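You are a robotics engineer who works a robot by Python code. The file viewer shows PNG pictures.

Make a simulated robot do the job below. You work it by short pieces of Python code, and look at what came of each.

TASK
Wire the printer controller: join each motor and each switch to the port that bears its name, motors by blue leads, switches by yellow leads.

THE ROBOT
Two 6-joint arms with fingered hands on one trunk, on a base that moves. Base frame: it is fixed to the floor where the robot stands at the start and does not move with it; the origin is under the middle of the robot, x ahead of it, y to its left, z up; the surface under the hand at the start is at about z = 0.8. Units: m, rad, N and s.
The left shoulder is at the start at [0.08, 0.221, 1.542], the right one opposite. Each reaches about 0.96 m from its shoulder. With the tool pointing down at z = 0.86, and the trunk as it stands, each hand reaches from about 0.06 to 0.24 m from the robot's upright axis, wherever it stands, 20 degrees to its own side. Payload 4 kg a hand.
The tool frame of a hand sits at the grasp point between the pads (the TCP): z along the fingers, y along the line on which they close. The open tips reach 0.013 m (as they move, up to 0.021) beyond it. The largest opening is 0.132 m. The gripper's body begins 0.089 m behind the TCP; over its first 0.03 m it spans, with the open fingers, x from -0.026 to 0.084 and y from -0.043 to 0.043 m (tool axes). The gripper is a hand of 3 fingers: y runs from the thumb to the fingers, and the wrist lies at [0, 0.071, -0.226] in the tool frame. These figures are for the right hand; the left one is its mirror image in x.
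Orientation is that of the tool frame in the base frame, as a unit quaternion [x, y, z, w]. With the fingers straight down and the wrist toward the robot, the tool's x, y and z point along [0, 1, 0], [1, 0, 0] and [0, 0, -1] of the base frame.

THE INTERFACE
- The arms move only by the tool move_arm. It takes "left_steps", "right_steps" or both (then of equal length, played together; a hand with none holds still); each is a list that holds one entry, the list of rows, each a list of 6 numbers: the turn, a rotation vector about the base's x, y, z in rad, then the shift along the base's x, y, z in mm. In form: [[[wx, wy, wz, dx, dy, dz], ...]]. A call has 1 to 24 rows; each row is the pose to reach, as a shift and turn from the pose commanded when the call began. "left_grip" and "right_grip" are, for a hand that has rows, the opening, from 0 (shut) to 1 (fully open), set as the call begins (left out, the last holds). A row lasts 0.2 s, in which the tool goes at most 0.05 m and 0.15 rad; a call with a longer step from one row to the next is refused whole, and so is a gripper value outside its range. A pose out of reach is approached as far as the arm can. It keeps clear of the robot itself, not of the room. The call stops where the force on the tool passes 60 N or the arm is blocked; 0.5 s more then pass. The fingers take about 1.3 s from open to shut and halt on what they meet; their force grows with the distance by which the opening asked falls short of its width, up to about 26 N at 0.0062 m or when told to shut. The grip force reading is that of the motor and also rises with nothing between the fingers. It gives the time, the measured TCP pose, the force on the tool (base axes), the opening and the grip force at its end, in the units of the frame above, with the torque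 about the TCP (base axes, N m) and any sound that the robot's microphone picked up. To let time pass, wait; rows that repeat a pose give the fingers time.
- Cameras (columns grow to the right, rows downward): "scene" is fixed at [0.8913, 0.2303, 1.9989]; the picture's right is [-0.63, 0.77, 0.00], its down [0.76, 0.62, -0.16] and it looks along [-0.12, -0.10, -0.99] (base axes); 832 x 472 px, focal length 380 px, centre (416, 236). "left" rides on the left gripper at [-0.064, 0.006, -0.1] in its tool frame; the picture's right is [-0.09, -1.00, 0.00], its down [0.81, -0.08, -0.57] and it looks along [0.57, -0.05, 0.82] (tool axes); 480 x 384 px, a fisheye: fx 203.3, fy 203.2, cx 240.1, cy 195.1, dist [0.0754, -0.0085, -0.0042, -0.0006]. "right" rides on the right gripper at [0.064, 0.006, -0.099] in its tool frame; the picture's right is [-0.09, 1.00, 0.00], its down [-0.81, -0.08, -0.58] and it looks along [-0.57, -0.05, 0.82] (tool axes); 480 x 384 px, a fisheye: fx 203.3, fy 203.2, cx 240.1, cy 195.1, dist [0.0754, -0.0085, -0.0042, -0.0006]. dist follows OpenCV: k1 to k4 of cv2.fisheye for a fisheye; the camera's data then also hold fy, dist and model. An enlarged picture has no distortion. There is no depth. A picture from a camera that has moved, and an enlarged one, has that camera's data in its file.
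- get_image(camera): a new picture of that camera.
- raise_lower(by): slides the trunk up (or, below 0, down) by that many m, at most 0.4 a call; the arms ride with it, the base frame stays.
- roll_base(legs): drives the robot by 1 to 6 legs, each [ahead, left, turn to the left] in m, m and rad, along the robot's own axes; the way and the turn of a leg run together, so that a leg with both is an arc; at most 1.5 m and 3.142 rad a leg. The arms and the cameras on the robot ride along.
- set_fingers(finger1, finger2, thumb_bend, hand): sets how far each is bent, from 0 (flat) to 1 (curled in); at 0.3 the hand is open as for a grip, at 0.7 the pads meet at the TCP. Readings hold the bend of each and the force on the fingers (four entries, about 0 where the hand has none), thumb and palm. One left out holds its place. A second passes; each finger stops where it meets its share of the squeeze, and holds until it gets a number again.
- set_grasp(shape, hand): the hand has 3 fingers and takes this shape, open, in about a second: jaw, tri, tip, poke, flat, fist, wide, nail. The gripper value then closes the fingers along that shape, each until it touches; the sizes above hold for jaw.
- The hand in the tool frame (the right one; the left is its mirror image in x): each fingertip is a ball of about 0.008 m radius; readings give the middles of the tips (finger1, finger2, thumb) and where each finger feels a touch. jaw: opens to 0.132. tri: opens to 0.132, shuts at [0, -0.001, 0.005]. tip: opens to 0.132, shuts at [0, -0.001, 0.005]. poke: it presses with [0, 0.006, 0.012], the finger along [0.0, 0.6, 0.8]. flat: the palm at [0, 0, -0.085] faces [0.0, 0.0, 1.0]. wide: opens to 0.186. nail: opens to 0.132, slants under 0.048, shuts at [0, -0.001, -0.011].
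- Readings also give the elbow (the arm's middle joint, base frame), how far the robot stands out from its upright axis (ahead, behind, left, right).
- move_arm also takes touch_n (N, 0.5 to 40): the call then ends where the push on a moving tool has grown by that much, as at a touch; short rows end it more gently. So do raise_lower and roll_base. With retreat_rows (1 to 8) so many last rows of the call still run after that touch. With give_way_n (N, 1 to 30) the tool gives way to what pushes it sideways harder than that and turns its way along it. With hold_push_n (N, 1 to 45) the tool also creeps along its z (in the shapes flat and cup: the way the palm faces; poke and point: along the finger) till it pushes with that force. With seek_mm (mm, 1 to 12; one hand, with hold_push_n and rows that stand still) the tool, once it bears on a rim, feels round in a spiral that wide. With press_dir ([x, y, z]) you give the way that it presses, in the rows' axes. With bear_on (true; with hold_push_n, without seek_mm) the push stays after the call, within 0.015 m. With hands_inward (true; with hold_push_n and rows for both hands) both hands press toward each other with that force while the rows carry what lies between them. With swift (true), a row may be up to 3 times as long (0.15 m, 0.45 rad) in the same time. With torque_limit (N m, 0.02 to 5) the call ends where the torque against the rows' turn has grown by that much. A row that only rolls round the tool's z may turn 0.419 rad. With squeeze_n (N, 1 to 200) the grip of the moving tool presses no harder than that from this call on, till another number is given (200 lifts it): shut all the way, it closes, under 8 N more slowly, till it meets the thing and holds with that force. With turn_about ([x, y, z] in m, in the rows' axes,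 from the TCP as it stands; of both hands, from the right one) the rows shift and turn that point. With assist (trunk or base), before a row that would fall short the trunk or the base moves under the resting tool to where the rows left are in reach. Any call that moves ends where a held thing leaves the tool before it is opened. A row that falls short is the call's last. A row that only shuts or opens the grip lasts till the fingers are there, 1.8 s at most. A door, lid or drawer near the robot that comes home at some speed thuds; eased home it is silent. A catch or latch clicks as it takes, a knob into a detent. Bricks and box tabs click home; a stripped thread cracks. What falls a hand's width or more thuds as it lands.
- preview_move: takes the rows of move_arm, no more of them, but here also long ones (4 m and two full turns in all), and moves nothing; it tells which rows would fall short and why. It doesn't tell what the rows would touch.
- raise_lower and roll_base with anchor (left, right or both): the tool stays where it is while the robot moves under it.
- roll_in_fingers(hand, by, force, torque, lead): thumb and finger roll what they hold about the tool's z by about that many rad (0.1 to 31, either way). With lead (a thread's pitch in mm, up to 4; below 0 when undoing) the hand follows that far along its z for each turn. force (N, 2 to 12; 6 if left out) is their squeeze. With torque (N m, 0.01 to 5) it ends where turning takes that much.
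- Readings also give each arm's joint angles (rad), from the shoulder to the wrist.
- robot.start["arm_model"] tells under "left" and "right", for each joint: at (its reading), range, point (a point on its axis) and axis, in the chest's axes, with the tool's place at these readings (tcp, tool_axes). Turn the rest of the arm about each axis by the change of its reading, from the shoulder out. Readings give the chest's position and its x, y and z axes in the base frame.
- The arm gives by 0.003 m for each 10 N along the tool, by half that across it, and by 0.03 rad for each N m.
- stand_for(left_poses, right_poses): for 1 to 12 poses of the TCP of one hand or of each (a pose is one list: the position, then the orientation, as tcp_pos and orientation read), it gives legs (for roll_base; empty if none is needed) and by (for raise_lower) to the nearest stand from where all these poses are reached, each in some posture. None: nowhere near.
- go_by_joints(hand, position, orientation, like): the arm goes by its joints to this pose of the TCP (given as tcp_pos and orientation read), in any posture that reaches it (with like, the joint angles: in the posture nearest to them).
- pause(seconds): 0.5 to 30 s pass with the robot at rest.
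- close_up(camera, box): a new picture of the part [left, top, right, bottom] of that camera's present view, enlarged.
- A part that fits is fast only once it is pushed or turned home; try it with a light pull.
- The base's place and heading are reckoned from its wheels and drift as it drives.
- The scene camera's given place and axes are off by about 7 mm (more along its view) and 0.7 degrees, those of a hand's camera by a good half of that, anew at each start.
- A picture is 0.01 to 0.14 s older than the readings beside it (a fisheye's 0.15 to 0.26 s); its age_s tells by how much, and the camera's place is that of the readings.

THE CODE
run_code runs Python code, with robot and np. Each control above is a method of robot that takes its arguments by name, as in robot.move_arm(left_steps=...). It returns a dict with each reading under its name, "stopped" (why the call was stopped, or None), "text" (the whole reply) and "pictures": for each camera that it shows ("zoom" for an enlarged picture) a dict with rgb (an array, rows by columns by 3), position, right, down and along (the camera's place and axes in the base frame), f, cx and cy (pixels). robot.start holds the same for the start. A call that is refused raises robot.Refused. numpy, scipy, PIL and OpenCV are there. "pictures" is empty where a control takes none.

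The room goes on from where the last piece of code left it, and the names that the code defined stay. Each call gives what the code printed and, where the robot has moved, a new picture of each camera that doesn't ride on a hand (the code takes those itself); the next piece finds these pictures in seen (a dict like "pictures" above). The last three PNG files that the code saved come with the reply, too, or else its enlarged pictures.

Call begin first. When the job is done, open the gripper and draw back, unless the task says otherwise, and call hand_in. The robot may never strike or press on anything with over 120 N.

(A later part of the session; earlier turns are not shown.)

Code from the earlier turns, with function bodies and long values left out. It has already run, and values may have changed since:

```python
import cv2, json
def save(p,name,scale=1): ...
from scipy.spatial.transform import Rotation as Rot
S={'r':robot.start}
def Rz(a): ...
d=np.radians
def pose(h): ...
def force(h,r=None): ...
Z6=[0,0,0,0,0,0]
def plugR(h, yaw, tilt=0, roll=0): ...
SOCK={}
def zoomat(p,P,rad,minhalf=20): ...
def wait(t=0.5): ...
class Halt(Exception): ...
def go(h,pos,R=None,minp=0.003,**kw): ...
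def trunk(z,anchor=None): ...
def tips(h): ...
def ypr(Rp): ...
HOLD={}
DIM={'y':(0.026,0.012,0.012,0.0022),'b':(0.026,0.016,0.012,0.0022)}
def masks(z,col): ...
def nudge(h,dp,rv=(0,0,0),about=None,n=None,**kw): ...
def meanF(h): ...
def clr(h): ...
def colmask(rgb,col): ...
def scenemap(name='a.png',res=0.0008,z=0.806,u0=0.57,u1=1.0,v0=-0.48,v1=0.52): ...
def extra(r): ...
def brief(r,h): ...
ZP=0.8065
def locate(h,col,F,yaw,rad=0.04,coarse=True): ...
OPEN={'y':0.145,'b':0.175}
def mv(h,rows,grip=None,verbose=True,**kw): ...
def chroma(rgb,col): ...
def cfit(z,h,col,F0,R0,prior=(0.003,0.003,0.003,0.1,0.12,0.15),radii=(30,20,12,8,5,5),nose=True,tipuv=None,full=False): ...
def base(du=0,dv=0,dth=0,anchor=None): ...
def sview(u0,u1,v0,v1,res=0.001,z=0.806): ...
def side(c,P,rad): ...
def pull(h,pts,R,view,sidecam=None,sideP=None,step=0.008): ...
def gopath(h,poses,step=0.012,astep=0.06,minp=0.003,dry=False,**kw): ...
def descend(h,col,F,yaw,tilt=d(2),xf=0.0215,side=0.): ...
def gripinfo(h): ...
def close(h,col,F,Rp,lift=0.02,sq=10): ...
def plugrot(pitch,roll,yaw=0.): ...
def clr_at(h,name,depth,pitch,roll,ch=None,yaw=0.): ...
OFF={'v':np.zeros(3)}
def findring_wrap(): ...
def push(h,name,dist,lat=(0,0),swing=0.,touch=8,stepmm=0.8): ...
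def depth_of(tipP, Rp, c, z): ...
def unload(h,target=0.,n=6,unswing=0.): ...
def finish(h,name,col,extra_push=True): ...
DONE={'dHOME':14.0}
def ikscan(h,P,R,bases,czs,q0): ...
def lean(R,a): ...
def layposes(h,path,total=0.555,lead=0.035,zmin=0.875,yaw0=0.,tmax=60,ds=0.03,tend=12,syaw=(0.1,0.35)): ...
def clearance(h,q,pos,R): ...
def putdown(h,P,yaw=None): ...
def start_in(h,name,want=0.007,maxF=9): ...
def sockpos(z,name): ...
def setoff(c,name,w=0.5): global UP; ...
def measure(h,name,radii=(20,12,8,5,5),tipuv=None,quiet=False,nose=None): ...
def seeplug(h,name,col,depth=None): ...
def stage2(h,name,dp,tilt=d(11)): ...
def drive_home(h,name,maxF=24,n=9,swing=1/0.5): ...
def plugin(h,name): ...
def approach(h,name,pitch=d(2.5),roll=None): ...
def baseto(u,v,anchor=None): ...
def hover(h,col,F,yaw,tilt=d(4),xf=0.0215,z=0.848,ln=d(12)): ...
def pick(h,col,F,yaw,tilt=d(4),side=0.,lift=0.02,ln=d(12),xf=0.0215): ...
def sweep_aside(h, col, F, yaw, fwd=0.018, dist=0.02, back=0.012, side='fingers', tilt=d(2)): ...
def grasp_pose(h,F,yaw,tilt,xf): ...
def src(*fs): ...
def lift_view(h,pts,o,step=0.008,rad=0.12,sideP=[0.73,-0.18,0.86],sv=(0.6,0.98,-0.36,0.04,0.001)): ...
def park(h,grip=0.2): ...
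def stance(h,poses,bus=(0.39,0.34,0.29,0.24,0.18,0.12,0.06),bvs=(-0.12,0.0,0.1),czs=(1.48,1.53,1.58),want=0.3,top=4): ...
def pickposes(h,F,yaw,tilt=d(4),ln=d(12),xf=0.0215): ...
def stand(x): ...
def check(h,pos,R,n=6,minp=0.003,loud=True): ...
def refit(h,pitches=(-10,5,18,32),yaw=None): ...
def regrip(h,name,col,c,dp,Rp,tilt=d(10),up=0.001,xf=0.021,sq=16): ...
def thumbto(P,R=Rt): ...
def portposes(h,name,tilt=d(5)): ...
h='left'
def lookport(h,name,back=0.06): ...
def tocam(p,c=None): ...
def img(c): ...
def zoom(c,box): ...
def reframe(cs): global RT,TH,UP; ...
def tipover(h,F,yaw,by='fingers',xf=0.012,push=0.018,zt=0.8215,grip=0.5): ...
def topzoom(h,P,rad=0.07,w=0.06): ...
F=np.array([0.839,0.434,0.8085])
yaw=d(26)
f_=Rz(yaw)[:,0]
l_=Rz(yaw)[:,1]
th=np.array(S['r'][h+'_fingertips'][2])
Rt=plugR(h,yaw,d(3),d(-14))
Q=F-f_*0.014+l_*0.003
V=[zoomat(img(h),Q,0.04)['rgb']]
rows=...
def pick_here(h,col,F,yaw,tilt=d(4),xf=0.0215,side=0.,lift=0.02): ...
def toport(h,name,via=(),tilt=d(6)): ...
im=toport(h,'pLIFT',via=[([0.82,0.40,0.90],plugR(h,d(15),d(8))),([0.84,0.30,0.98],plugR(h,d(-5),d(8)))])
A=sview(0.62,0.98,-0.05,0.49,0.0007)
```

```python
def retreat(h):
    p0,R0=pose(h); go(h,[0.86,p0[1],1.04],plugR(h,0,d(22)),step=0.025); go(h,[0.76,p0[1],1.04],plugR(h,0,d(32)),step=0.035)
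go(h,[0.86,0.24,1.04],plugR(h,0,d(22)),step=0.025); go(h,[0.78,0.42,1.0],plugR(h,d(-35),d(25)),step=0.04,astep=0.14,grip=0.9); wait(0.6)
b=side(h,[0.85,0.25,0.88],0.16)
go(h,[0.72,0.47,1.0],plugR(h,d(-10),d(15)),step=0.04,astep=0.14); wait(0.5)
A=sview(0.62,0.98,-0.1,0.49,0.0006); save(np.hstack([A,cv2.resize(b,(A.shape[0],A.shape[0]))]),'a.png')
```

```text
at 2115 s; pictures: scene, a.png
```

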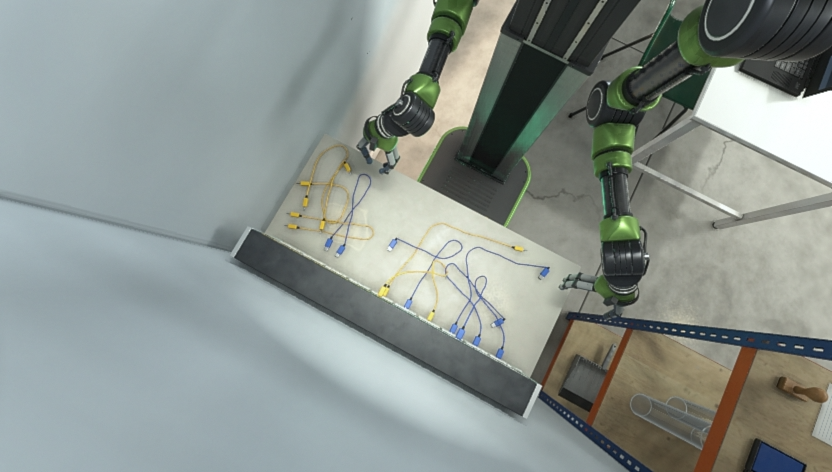

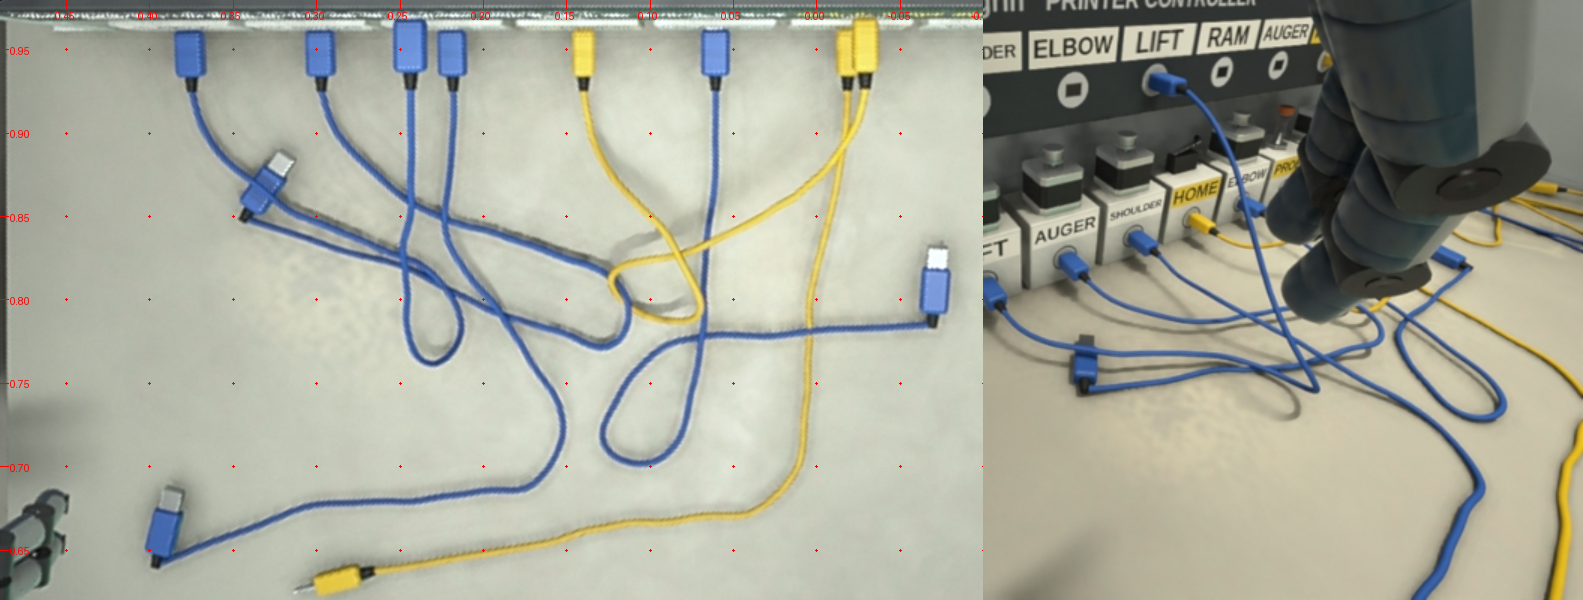

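```python
trunk(1.55)
F,yaw,im0=hover(h,'b',[0.876,0.324],d(-32),xf=0.03)
p=img(h); z=zoomat(p,F-[0.015,-0.01,0],0.06); save(np.hstack([im0,z['rgb']]),'a.png')
```

```text
plug [0.882  0.3299 0.8061] [-34.7  -1.7   0.2] res 0.44 n 227
at 2120 s; pictures: scene, a.png
```

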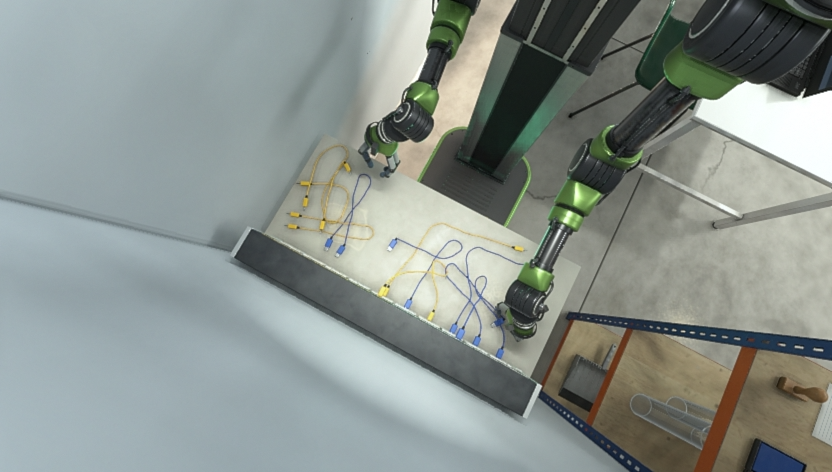

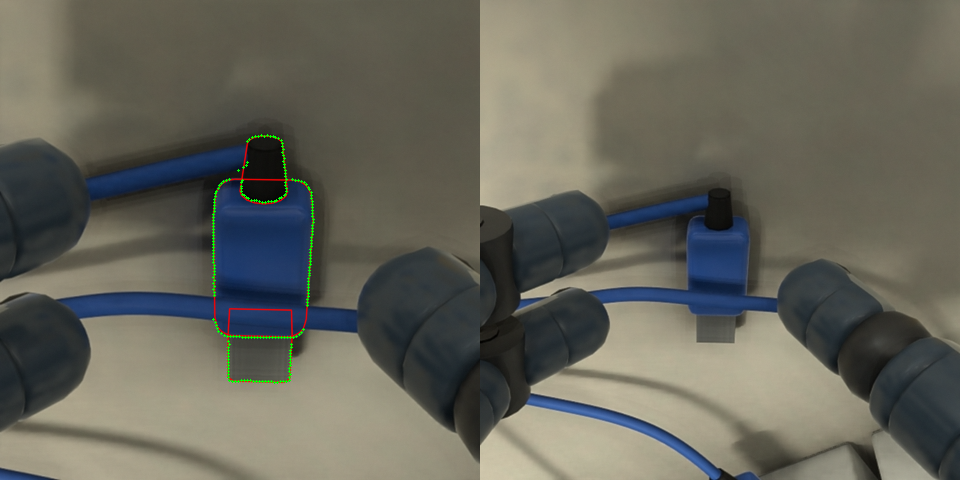

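```python
F,Rp,im1=descend(h,'b',F,yaw,tilt=d(3),xf=0.029)
nudge(h,[0,0,0.0012],n=1); mv(h,[Z6],grip=0,squeeze_n=7,verbose=False); wait(0.5); im2=zoomat(img(h),F-Rz(yaw)[:,0]*0.02,0.045)['rgb']
nudge(h,[-0.04,0.018,0.001],n=12,touch_n=5); wait(0.5); im3=zoomat(img(h),F+[-0.04,0.018,0]-Rz(yaw)[:,0]*0.01,0.06)['rgb']
print(S['r']['left_width']); save(np.hstack([im1,im2,im3]),'a.png',0.9)
```

```text
plug [0.883  0.3307 0.8061] [-34.9  -1.6   0.2] res 0.45 n 247
left pos [0.8592 0.3481 0.8152] F [0.  1.2 0.6] w 0.0232 g 0.0 stop=stopped in row 16 (left hand): the force on the tool changed 
  tip heights [0.8101 0.8111 0.8104] ff [0.2, 0.1, 0.0, 0.0, 3.3, 0.1] F [ 0.6 -0.3  2.9]
  plug [0.8836 0.3298 0.8062] [-33.6  -1.1  -1.1] res 0.43 n 238
  plug front in tool [29.9 -3.5 10.3] tips y [ 0.0192  0.0199 -0.0204]
0.0095
at 2133 s; pictures: scene, a.png
```

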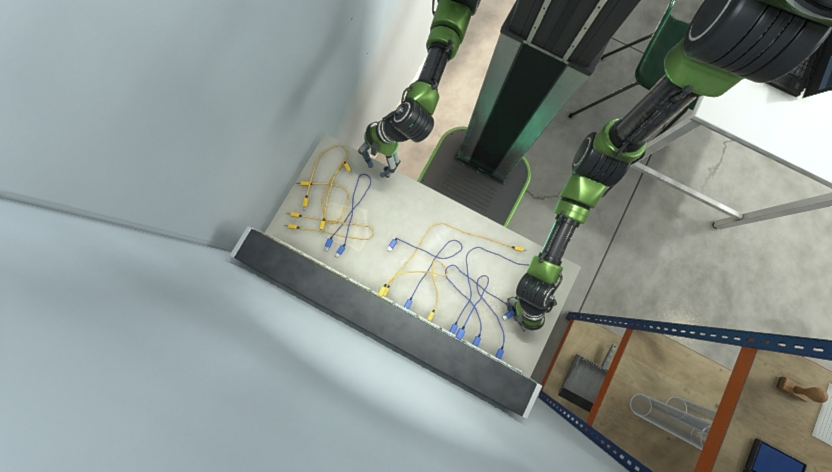

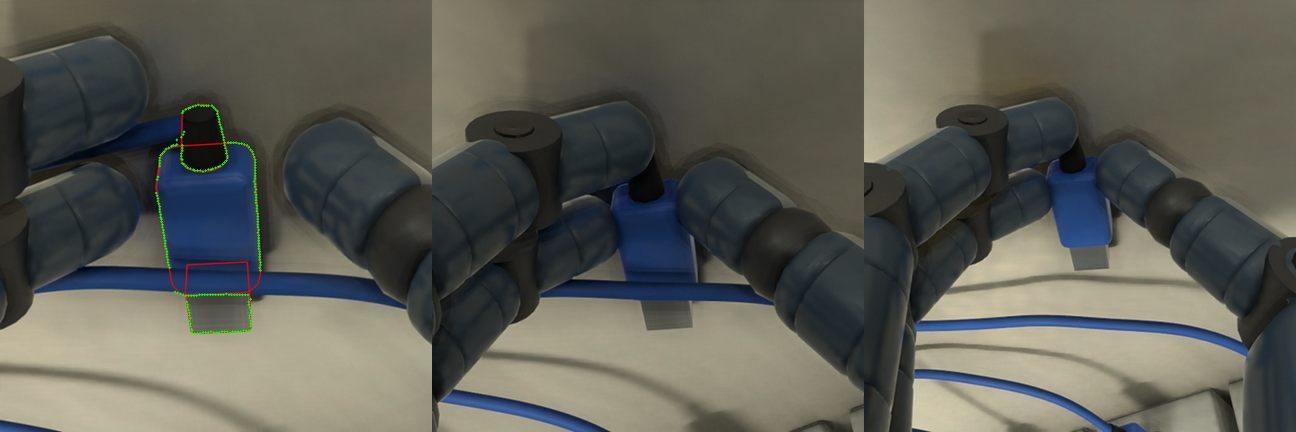

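```python
p0,R0=pose(h); print(p0)
trunk(1.58,anchor='left')
gopath(h,[([0.775,0.362,0.821],Rz(d(15))@R0),([0.735,0.345,0.821],Rz(d(60))@R0)],step=0.005,astep=0.08,touch_n=5)
mv(h,[[0,0,0,0,0,-1.0*k] for k in range(1,9)],touch_n=2.5,verbose=False)
mv(h,[Z6],grip=OPEN['b']+0.05,verbose=False); nudge(h,[0,0,0.04],n=6)
b=topzoom(h,[0.74,0.345])
go(h,[0.70,0.47,0.98],plugR(h,d(-10),d(15)),step=0.04,astep=0.14); wait(0.5)
A=sview(0.62,0.98,-0.1,0.49,0.00075); save(np.hstack([A[:480],b[:,480:]]),'a.png')
```

```text
[0.8188 0.3656 0.8146]
left pos [0.7355 0.3432 0.8157] F [-0.9  0.8  0. ] w 0.0097 g 5.8 stop=stopped in row 8 (left hand): the force on the tool changed
at 2146 s; pictures: scene, a.png
```

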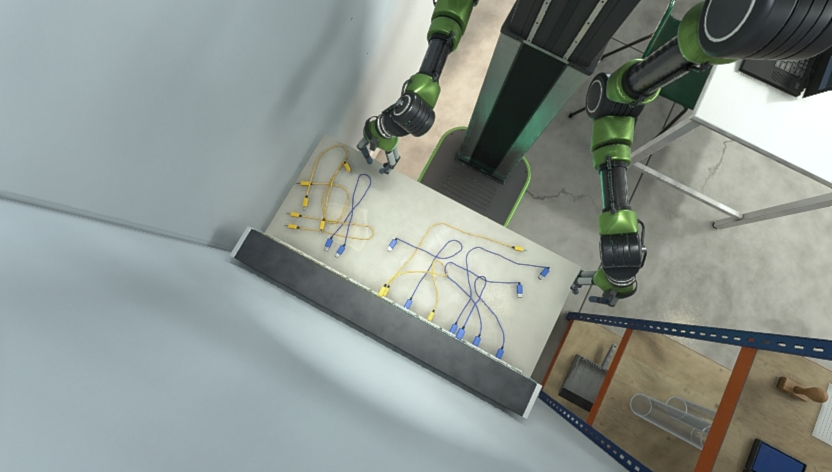

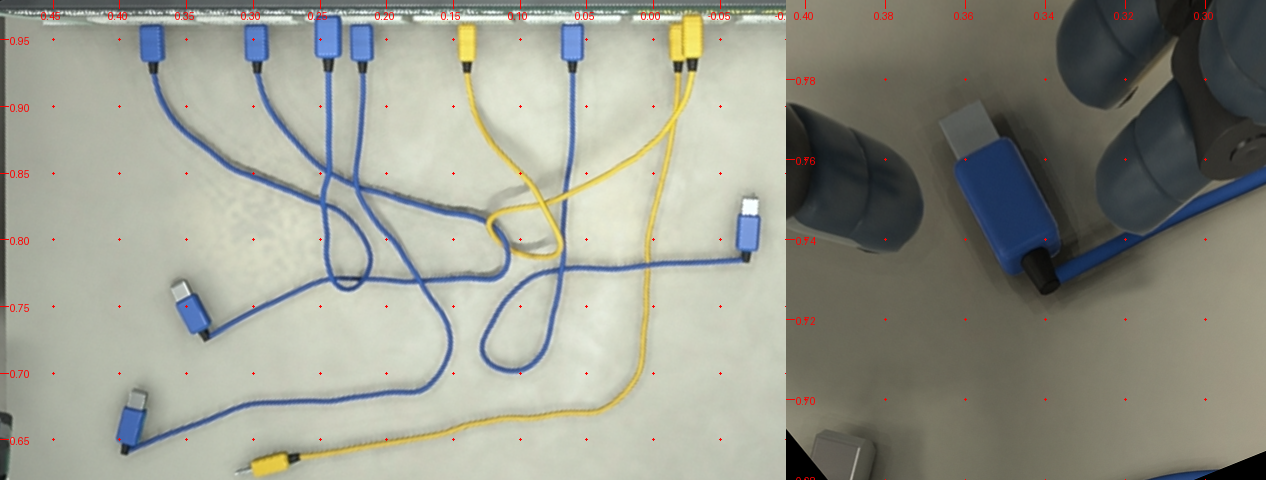

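```python
stance(h,pickposes(h,[0.672,0.389],d(-15))+pickposes(h,[0.68,0.42],d(60)),bus=(0.29,0.24),bvs=(0.06,0.0),czs=(1.58,))
base(-0.05,-0.03)
go(h,[0.655,0.395,0.865],plugR(h,d(-20),d(4)),step=0.03,grip=0.6)
save(topzoom(h,[0.665,0.39]),'a.png')
```

```text
0.31 @ 0.29 0.06 1.58 | 0.32 @ 0.24 0.06 1.58 | 0.40 @ 0.29 0.00 1.58 | 0.40 @ 0.24 0.00 1.58
base [0.2647 0.0434 1.5784]
at 2150 s; pictures: scene, a.png
```

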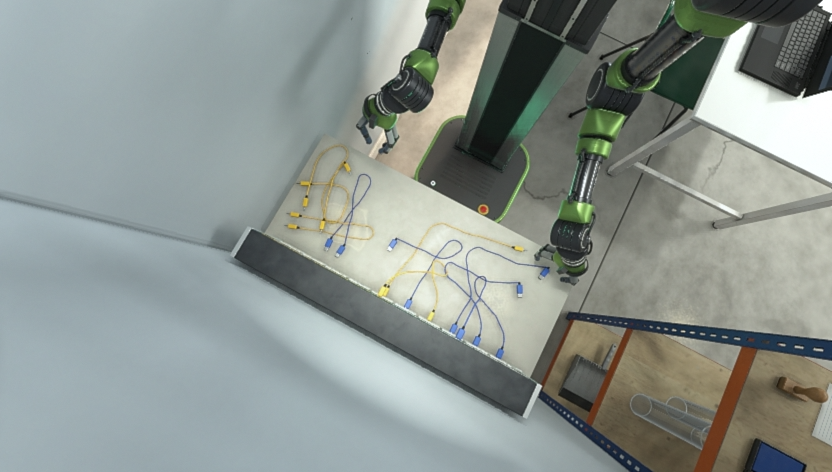

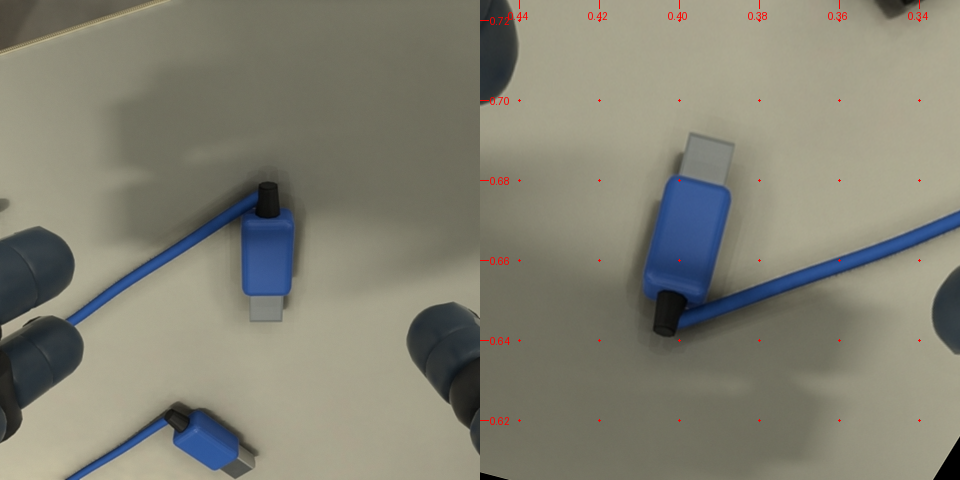

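```python
def swing(h,col,F,yaw,dyaw,at=0.004,zt=0.8135,grip=0.5):
    # turn a lying plug about its boot end by pushing the front of its body sideways
    s=1 if h=='left' else -1; F=np.array([F[0],F[1],zt]); B=F-Rz(yaw)[:,0]*0.036; sg=np.sign(dyaw)
    mv(h,[Z6],grip=grip,verbose=False); T=np.array(S['r'][h+'_fingertips'])
    byf=(sg*s>0)   # fingers lie on the side that pushes
    def ps(a,gap):
        R=plugR(h,yaw+a,d(3),(0.10 if byf else -0.16)*s)
        if byf: tw=T[:2]@R.T; t=tw[np.argmin(tw@Rz(yaw+a)[:,0])]
        else: t=R@T[2]
        Q=B+Rz(yaw+a)@[0.036-at,-sg*(DIM[col][1]/2+0.0095+gap),0]; return Q-t,R
    P,R=ps(0,0.004); go(h,P+[0,0,0.025],R,step=0.012); go(h,P,R,step=0.004,touch_n=3); print('  tips z',tips(h)[:,2])
    gopath(h,[ps(a,0) for a in np.linspace(0,dyaw,7)],step=0.004,astep=0.12,touch_n=4,minp=-1)
    go(h,pose(h)[0]+[0,0,0.03],pose(h)[1],step=0.008)
swing(h,'b',[0.678,0.395],d(-14),d(80))
go(h,[0.65,0.415,0.865],plugR(h,d(50),d(4)),step=0.02)
save(topzoom(h,[0.655,0.415]),'a.png')
```

```text
tips z [0.8126 0.8123 0.8223]
at 2162 s; pictures: scene, a.png
```

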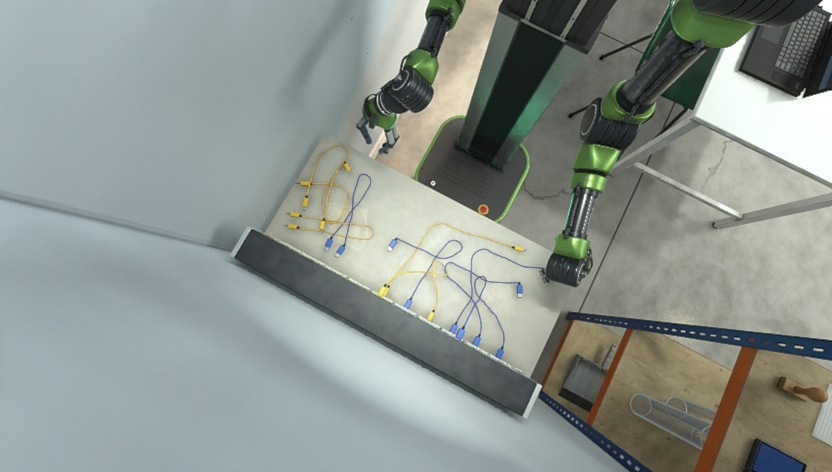

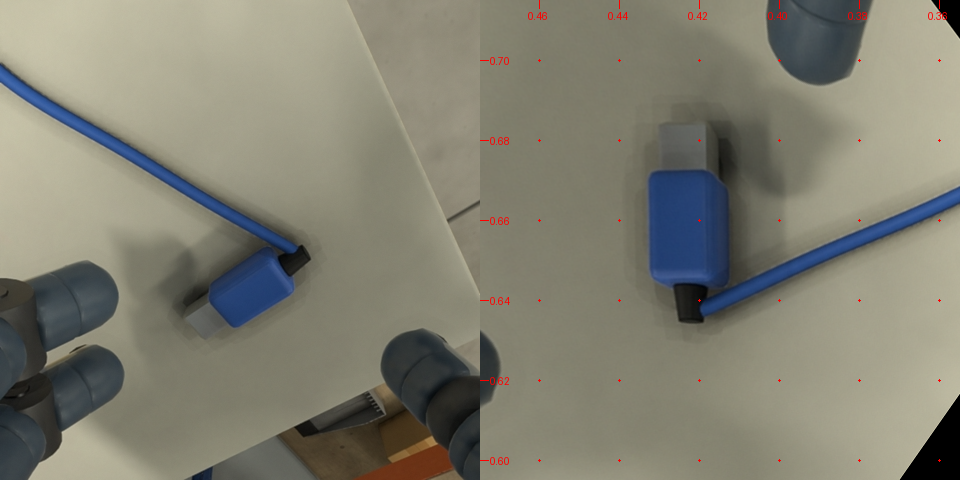

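```python
F=np.array([0.671,0.423,ZP]); yaw=d(2)
P,R=grasp_pose(h,F,yaw,d(3),0.027); go(h,[P[0],P[1],0.846],R,step=0.013,grip=OPEN['b']+0.08); wait(0.6)
F,Rp,im0=locate(h,'b',F,yaw); yaw=np.radians(ypr(Rp)[0])
F,Rp,im1=descend(h,'b',F,yaw,tilt=d(3),xf=0.027)
tipP,Rp,c,im2,z=close(h,'b',F,Rp,lift=0.03); save(np.hstack([im0,im1,im2]),'a.png',0.9)
```

```text
plug [0.6735 0.4229 0.806 ] [ 0.8 -2.1  0.2] res 0.43 n 238
  plug [0.6708 0.4244 0.8061] [ 0.6 -1.7  0.5] res 0.45 n 257
left pos [0.6431 0.4231 0.8157] F [ 0.8 -0.4  3.2] w 0.0224 g 0.1 stop=stopped in row 17 (left hand): the force on the tool changed 
  tip heights [0.8105 0.8121 0.8111] ff [0.1, 0.0, 0.1, 0.0, 3.5, 0.1] F [-0.5  0.4  3.2]
  plug [0.673  0.4234 0.8063] [ 0.1 -0.8  0.2] res 0.45 n 243
  plug front in tool [29.1 -5.  10.6] tips y [ 0.0193  0.0201 -0.0213]
front-tcp [28.9  0.2 -6.9] ypr [2.9 3.  0.4] res 0.67 n 209
  w 0.0121 ff [2.  3.7 5.6] tips in plug frame [[-42.2, -4.8, 4.1], [-18.8, -13.7, 4.4], [-25.9, 16.2, 3.9]]
at 2176 s; pictures: scene, a.png
```

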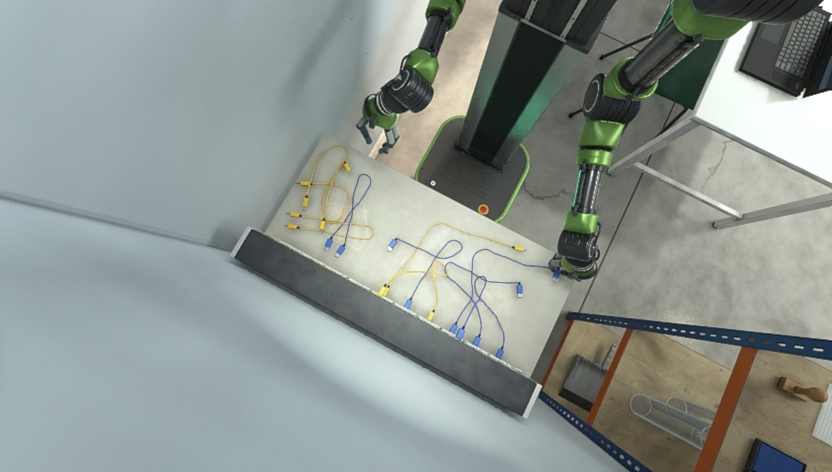

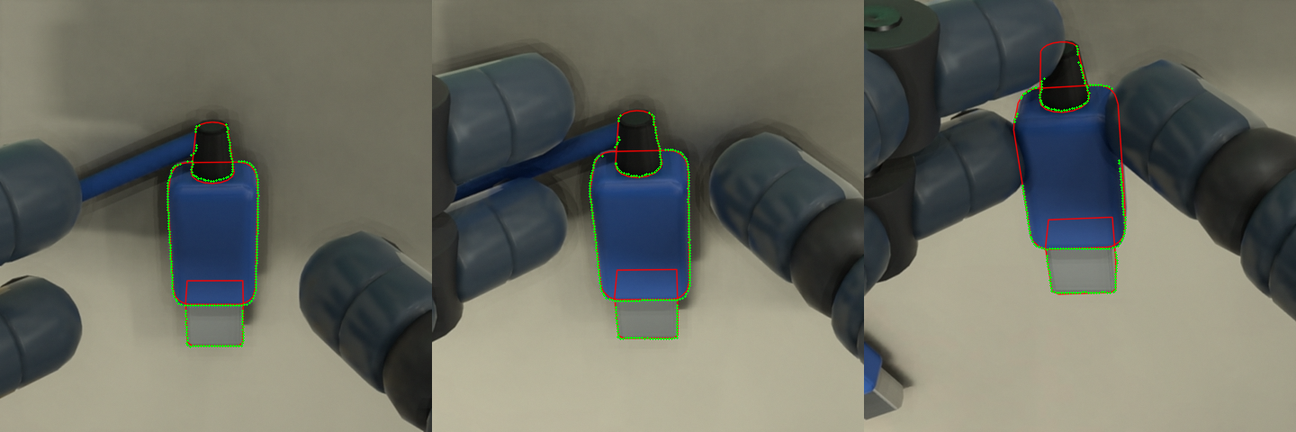

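```python
gopath(h,[([0.70,0.41,0.93],plugR(h,d(-5),d(12))),([0.76,0.40,0.99],plugR(h,d(-8),d(14)))],step=0.007,touch_n=4)
base(0.05,0.02,anchor='left')
im=toport(h,'pSHOULDER')
A=sview(0.62,0.98,-0.05,0.49,0.0007); save(np.hstack([A,cv2.resize(im,(A.shape[0],A.shape[0]))]),'a.png')
```

```text
base [0.3131 0.0617 1.5786]  
front-tcp [30.9  0.3 -6.8] ypr [ 2.5  7.1 -1.7] res 0.75 n 187
  w 0.0121 ff [2.  3.6 5.5] tips in plug frame [[-43.6, -5.4, 6.4], [-20.1, -14.2, 5.8], [-27.3, 15.7, 6.6]]
in tool [10.2  1.6  1.2] F [-0.3 -0.5  0.4]
at 2193 s; pictures: scene, a.png
```

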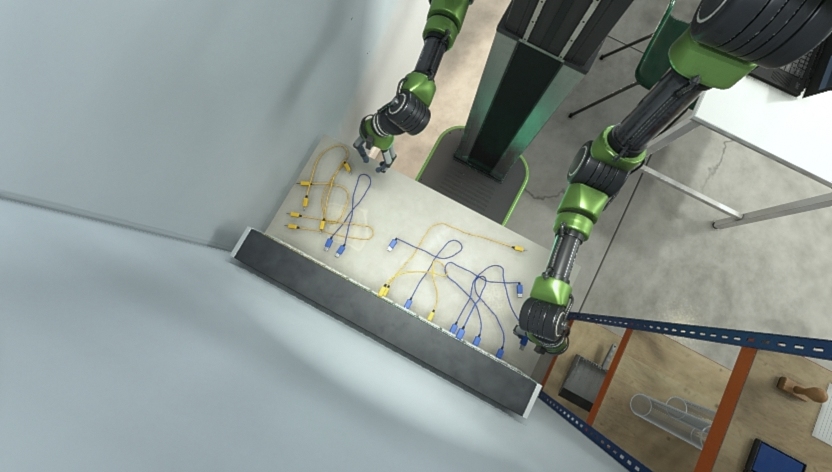

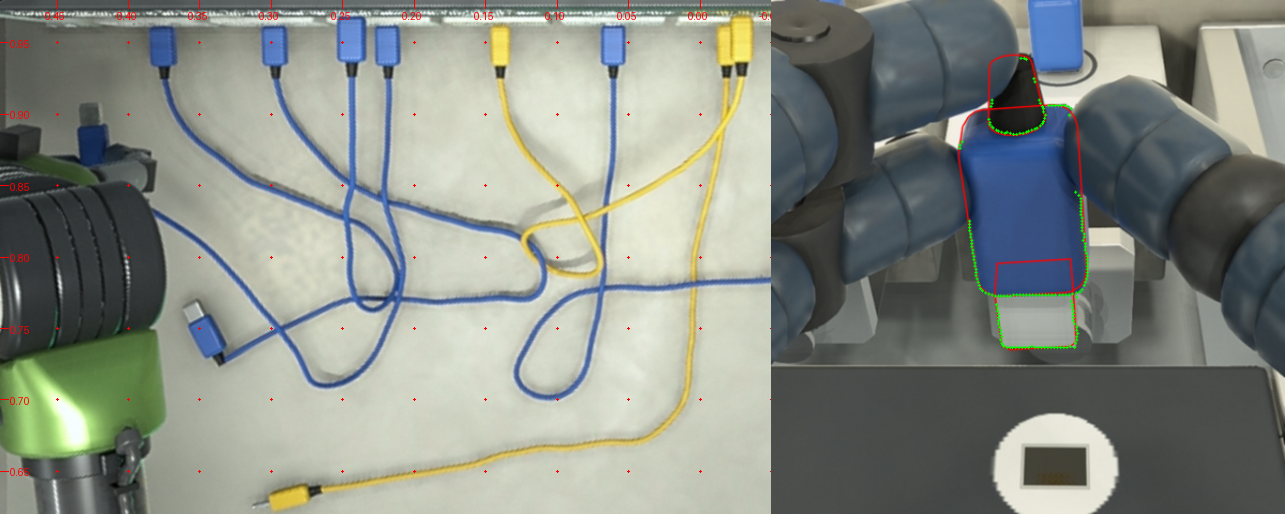

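```python
plugin('left','pSHOULDER'); print(DONE)
```

```text
front-tcp [30.9  0.4 -8.7] ypr [ 0.4  2.9 -0. ] res 0.60 n 182 | ring r 12.93 n 118 off [ 3.3  6.4 -1.2] | tip-sock [-16.1  -1.2   0.8]
front-tcp [29.6 -0.5 -8.3] ypr [0.4 0.1 0.4] res 0.84 n 184 | ring r 13.16 n 99 off [ 2.4  5.  -1.4] | tip-sock [-3.8  0.1  0.5]
  F [-2.5  0.7  1.2] clear 20.2
  depth 2.3 ypr [1.6 2.9 4.1] tip-sock [0.6 0.2 1.9]
  F [-7.5  0.3  0.5] clear 19.4
  depth 2.5 ypr [0.3 2.7 4.1] tip-sock [0.5 0.2 2.2]
  F [-10.7   2.    0. ] clear 19.2
  depth 2.7 ypr [-0.7  3.3  3.4] tip-sock [0.6 0.1 2.4]
Traceback (most recent call last):
  File "code224", line 1, in <module>
    plugin('left','pSHOULDER'); print(DONE)
    ~~~~~~^^^^^^^^^^^^^^^^^^^^
  File "code89", line 30, in plugin
    if dp<0.004: save(np.hstack([imA,imB]),'a.png'); raise Halt('not started')
                                                     ^^^^^^^^^^^^^^^^^^^^^^^^^
Halt: not started
at 2205 s; pictures: scene, a.png
```

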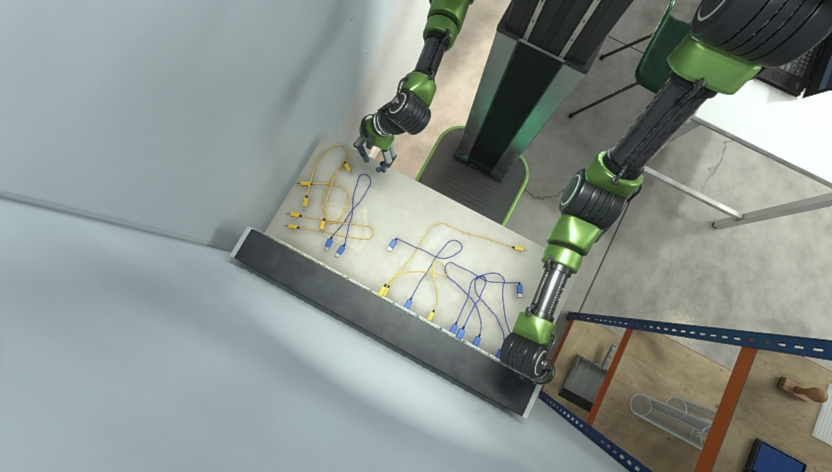

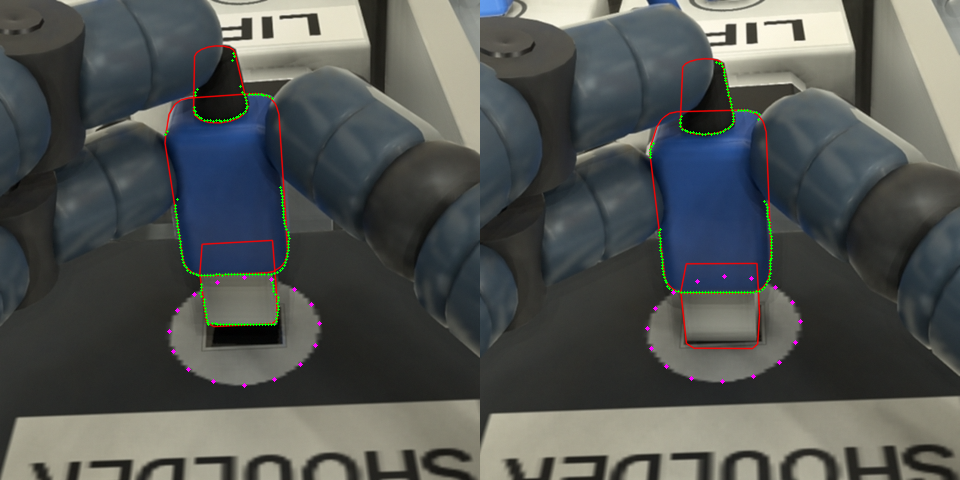

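```python
def unjam(h,name,n=4,want=0.0065,maxF=9,pt0=0.8):
    for k in range(n):
        unload(h,target=-2.5)
        tipP,Rp,c,im,z=measure(h,name,nose=False,quiet=True); y_,pt,rl=ypr(Rp); col=HOLD[h]['col']
        rv=Rot.from_matrix(plugrot(d(pt0),0 if col=='b' else d(rl))@Rp.T).as_rotvec(); rv=np.clip(rv,-0.07,0.07)
        nudge(h,[0,0,0],rv,about=c,n=3,touch_n=6)
        for j in range(2):
            F_,snap,st=push(h,name,0.002,touch=6)
            tipP,Rp,c,im,z=measure(h,name,nose=False,quiet=True); dp=depth_of(tipP,Rp,c,z); print('  depth %.1f ypr %s'%(dp*1000,ypr(Rp).round(1)))
            if dp>want or F_[0]<-maxF: break
        if dp>want-0.001: break
    return dp,im
dp,im=unjam(h,'pSHOULDER',n=2); gripinfo(h); save(im,'a.png',1.5)
```

```text
F [-5.4  0.7 -0.1] clear 18.7
  depth 3.9 ypr [1.1 1.4 1.8]
  F [-4.1 -0.2 -0.3] clear 16.0
  depth 6.5 ypr [0.7 0.5 2.1]
  w 0.0106 ff [4.3 4.8 7.6] tips in plug frame [[-41.2, -5.8, 5.2], [-18.6, -13.9, 4.6], [-25.9, 15.6, 3.5]]
at 2215 s; pictures: scene, a.png
```

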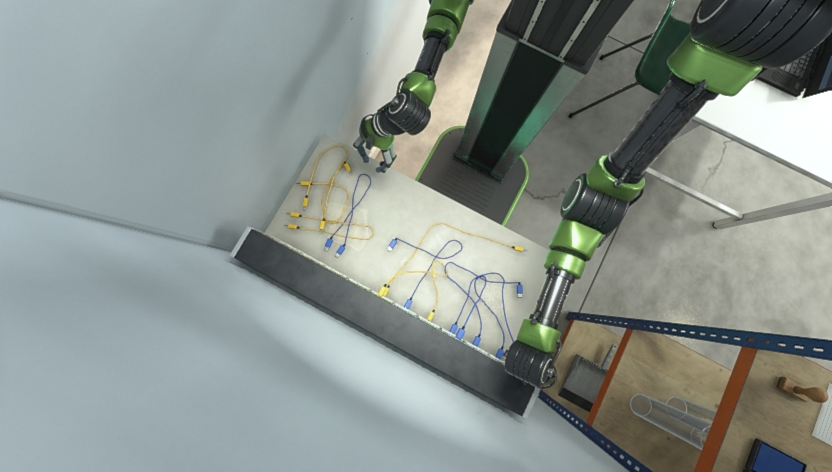

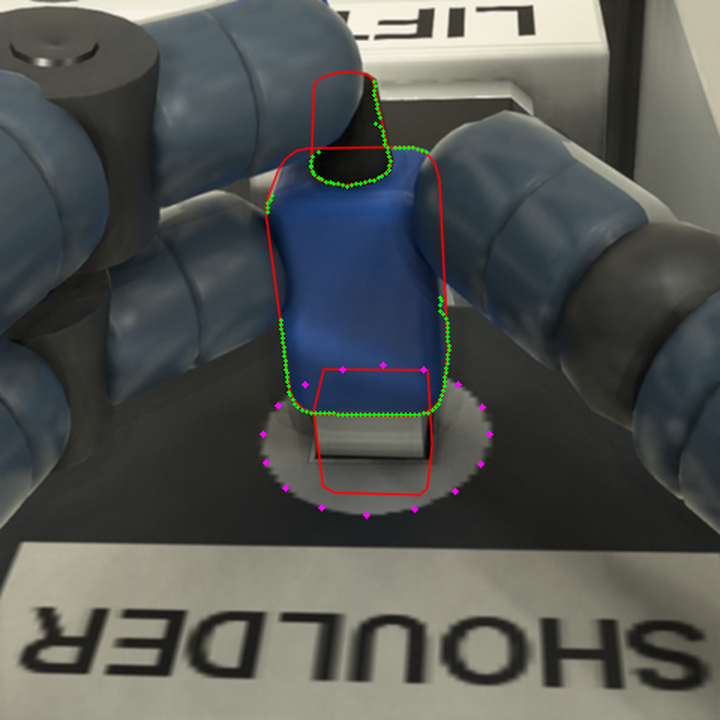

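```python
name='pSHOULDER'
push(h,name,0.002,touch=6)
got,im0,im2=stage2(h,name,0.007,tilt=d(5))
if not got: save(np.hstack([im0,im2]),'a.png'); raise Halt('no snap')
im=finish(h,name,'b',extra_push=False); save(np.hstack([im0,im2,im]),'a.png',0.8); print(DONE)
def plugin(h,name):
    col=HOLD[h]['col']
    dp,imA,imB=start_in(h,name)
    if 0.0018<dp<0.005: dp,imB=unjam(h,name,n=2)
    if dp<0.0045: save(np.hstack([imA,imB]),'a.png'); raise Halt('not started')
    got,im0,im2=stage2(h,name,dp,tilt=d(11) if name[0]=='d' else d(5))
    if not got: save(np.hstack([imB,im0,im2]),'a.png'); raise Halt('no snap')
    im=finish(h,name,col,extra_push=False)
    save(np.hstack([imA,im2,im]),'a.png',0.8)
```

```text
F [-6.2  0.1 -0.5] clear 15.7
  in socket: depth 6.9 of 12.6 ypr [ 1.2  2.1 -0.1] res 0.45 ring n 88
  in socket: depth 6.6 of 12.6 ypr [1.  1.2 1.5] res 0.43 ring n 87
  regrip error [-3.3  2.5  0.2]
  F after closing [-1.9 -0.7 -1. ]
  w 0.0119 ff [ 6.2  5.8 10.6] tips in plug frame [[-33.6, -8.6, -0.5], [-9.8, -13.1, 1.0], [-15.0, 16.4, 0.8]]
  F [-5.7  0.2 -0.6] clear 7.6
  depth 6.6 ypr [0.7 1.  1.5] snap False
  F [-9.1 -0.7 -1.1] clear 6.9
  depth 7.2 ypr [0.6 1.  1.9] snap False
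  F [-11.1  -0.4   0.9] clear 6.7
  depth 7.4 ypr [0.6 2.1 1.2] snap False
  F [-15.3  -0.2   1.5] clear 6.9
  depth 8.3 ypr [0.8 1.8 1.2] snap False
  F [-11.8  -0.2   0.6] clear 1.4
  depth 12.0 ypr [1.3 2.1 1.9] snap True
  F [-14.6  -0.6   0.2] clear 1.7
  depth 12.1 ypr [0.3 1.2 2.4] snap False
  pull test [ 1.8 -0.4 -0.5]
  in socket: depth 12.8 of 12.6 ypr [ 0.7 -0.   3.1] res 0.44 ring n 90
{'dHOME': 14.0, 'dPROBE': np.float64(13.9), 'dLIFT': np.float64(12.2), 'dAUGER': np.float64(12.5), 'dSHOULDER': np.float64(12.6), 'dELBOW': np.float64(12.5), 'pHOME': np.float64(14.1), 'pLIFT': np.float64(12.8), 'pSHOULDER': np.float64(12.8)}
at 2249 s; pictures: scene, a.png
```

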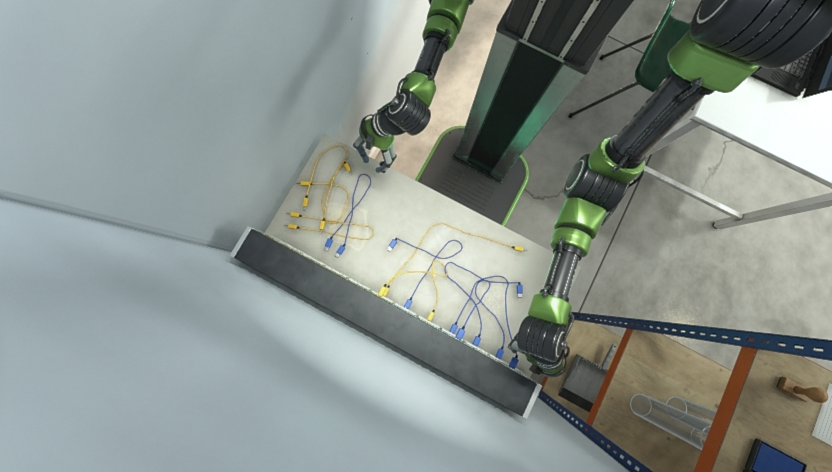

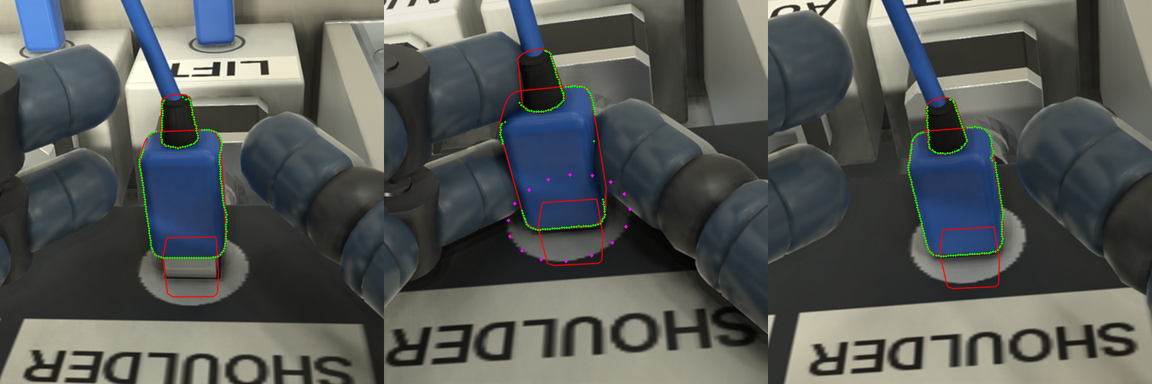

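```python
go(h,[0.86,0.39,1.04],plugR(h,0,d(22)),step=0.025); go(h,[0.72,0.45,0.98],plugR(h,d(-35),d(25)),step=0.04,astep=0.14,grip=0.9); wait(0.6)
b=side(h,[0.80,0.28,0.86],0.16)
go(h,[0.68,0.48,1.0],plugR(h,d(-10),d(12)),step=0.04,astep=0.14); wait(0.5)
A=sview(0.62,0.98,-0.1,0.49,0.0006); save(np.hstack([A,cv2.resize(b,(A.shape[0],A.shape[0]))]),'a.png')
```

```text
at 2255 s; pictures: scene, a.png
```

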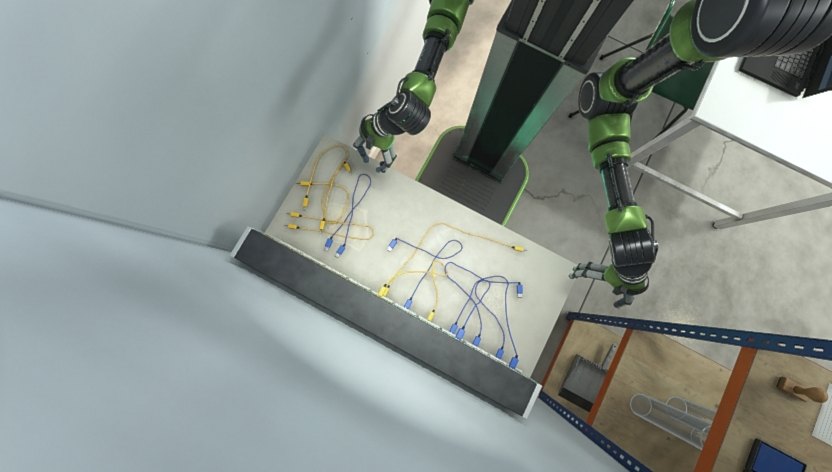

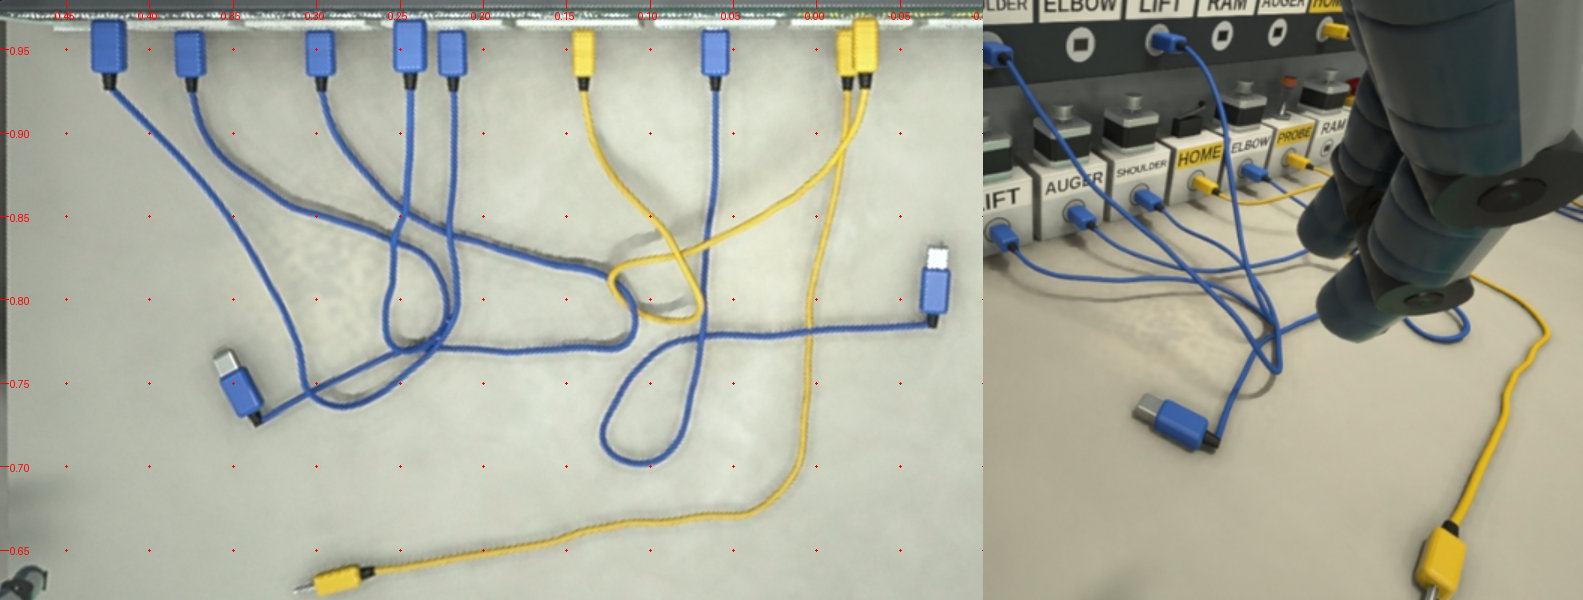

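```python
go(h,[0.72,0.37,0.90],plugR(h,d(15),d(8)),step=0.03,grip=0.3)
im2=pick_here(h,'b',[0.762,0.356],d(27),xf=0.013,lift=0.004)
p0,R0=pose(h)
gopath(h,[([0.715,0.365,0.8215],Rz(d(25))@R0),([0.695,0.375,0.8215],Rz(d(48))@R0)],step=0.005,astep=0.08,touch_n=5)
mv(h,[[0,0,0,0,0,-1.0*k] for k in range(1,9)],touch_n=2.5,verbose=False)
mv(h,[Z6],grip=OPEN['b']+0.05,verbose=False); nudge(h,[0,0,0.035],n=6)
b=topzoom(h,[0.70,0.36]); save(np.hstack([im2,b]),'a.png')
```

```text
plug [0.7613 0.3561 0.8058] [27.7 -2.7  0.3] res 0.41 n 254
  plug [0.7615 0.3577 0.806 ] [27.7 -1.9  0.2] res 0.44 n 260
left pos [0.748  0.3512 0.8154] F [-1.3  0.4  2.6] w 0.0231 g 0.1 stop=stopped in row 15 (left hand): the force on the tool changed 
  tip heights [0.8107 0.8121 0.8099] ff [0.0, 0.0, 0.0, 0.1, 2.7, 0.1] F [-0.3 -0.   3.2]
  plug [0.7609 0.3579 0.8062] [27.6 -1.4  0. ] res 0.45 n 252
  plug front in tool [13.9 -2.4 10.7] tips y [ 0.0199  0.0187 -0.0209]
front-tcp [13.8  4.5 -8. ] ypr [19.8 -1.2  1.6] res 0.53 n 179
  w 0.0128 ff [ 5.6  4.9 10.5] tips in plug frame [[-26.6, -14.8, 3.0], [-2.5, -14.6, 5.0], [-14.3, 13.5, 3.3]]
left pos [0.6953 0.3761 0.8141] F [-0.1 -0.9 -0.8] w 0.0128 g 10.0 stop=stopped in row 8 (left hand): the force on the tool changed
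at 2281 s; pictures: scene, a.png
```

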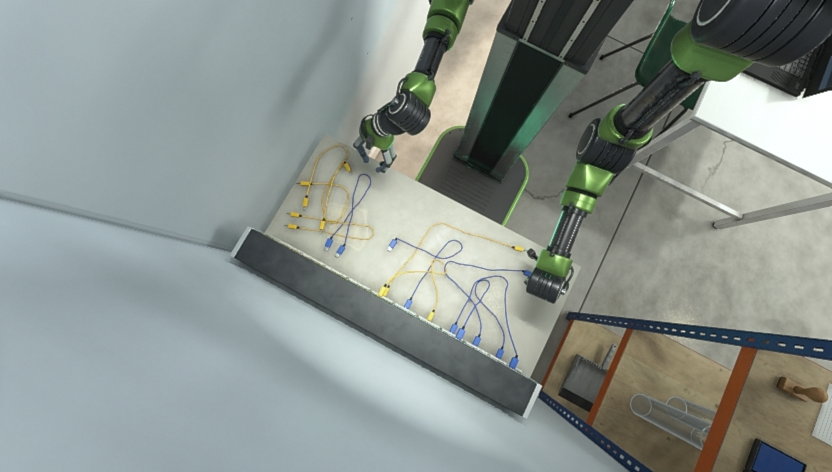

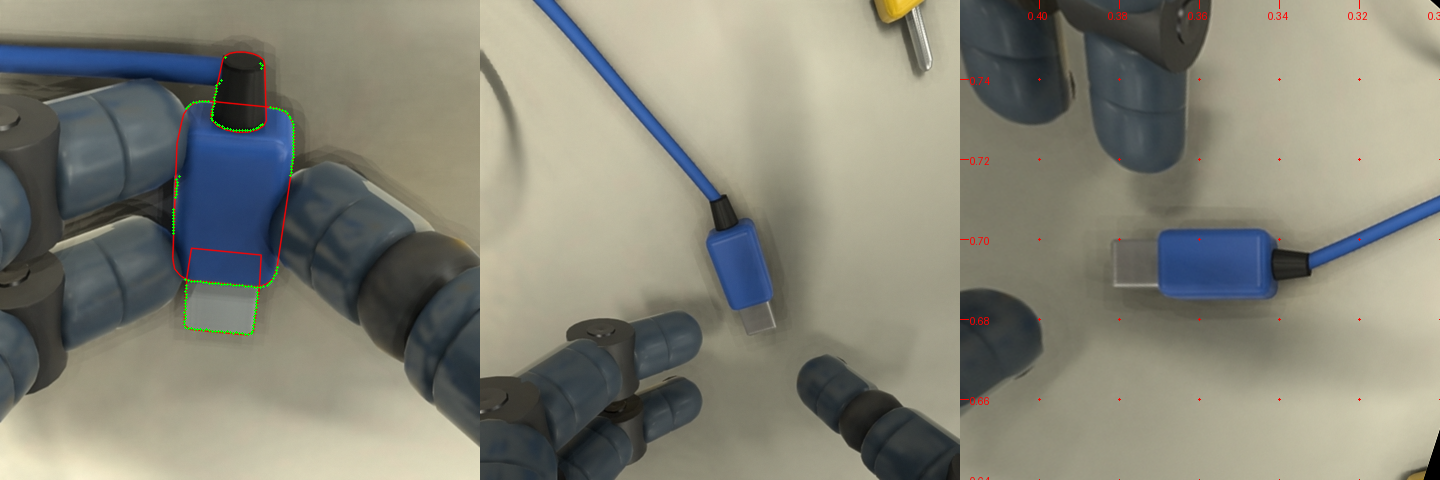

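```python
im2=pick_here(h,'b',[0.694,0.369],d(90))
gopath(h,[([0.67,0.30,0.90],lean(plugR(h,d(55),d(4)),d(14))),([0.69,0.20,0.97],lean(plugR(h,d(20),d(4)),d(24)))],step=0.008,astep=0.1,touch_n=4)
base(-0.03,-0.10,anchor='left')
im=toport(h,'pAUGER',via=[([0.77,0.10,1.01],plugR(h,d(0),d(22)))])
A=sview(0.62,0.98,-0.1,0.49,0.0007); save(np.hstack([A,cv2.resize(im,(A.shape[0],A.shape[0]))]),'b.png')
```

```text
CHECK FAIL left [0.6945 0.3474 0.846 ] clear [0.1696 0.0329 0.3028] margin 0.08 q [ 0.12  0.03  0.    1.25 -0.22 -1.92 -0.24]
Traceback (most recent call last):
  File "code229", line 1, in <module>
    im2=pick_here(h,'b',[0.694,0.369],d(90))
  File "code214", line 3, in pick_here
    go(h,[P[0],P[1],0.846],R,step=0.013,astep=0.12,grip=OPEN[col]+0.08); wait(0.6)
    ~~^^^^^^^^^^^^^^^^^^^^^^^^^^^^^^^^^^^^^^^^^^^^^^^^^^^^^^^^^^^^^^^^^
  File "code27", line 35, in go
    if not check(h,pos,R,minp=minp): raise Halt('check')
                                     ^^^^^^^^^^^^^^^^^^^
Halt: check
at 2281 s; pictures: none, as the robot has not moved
```

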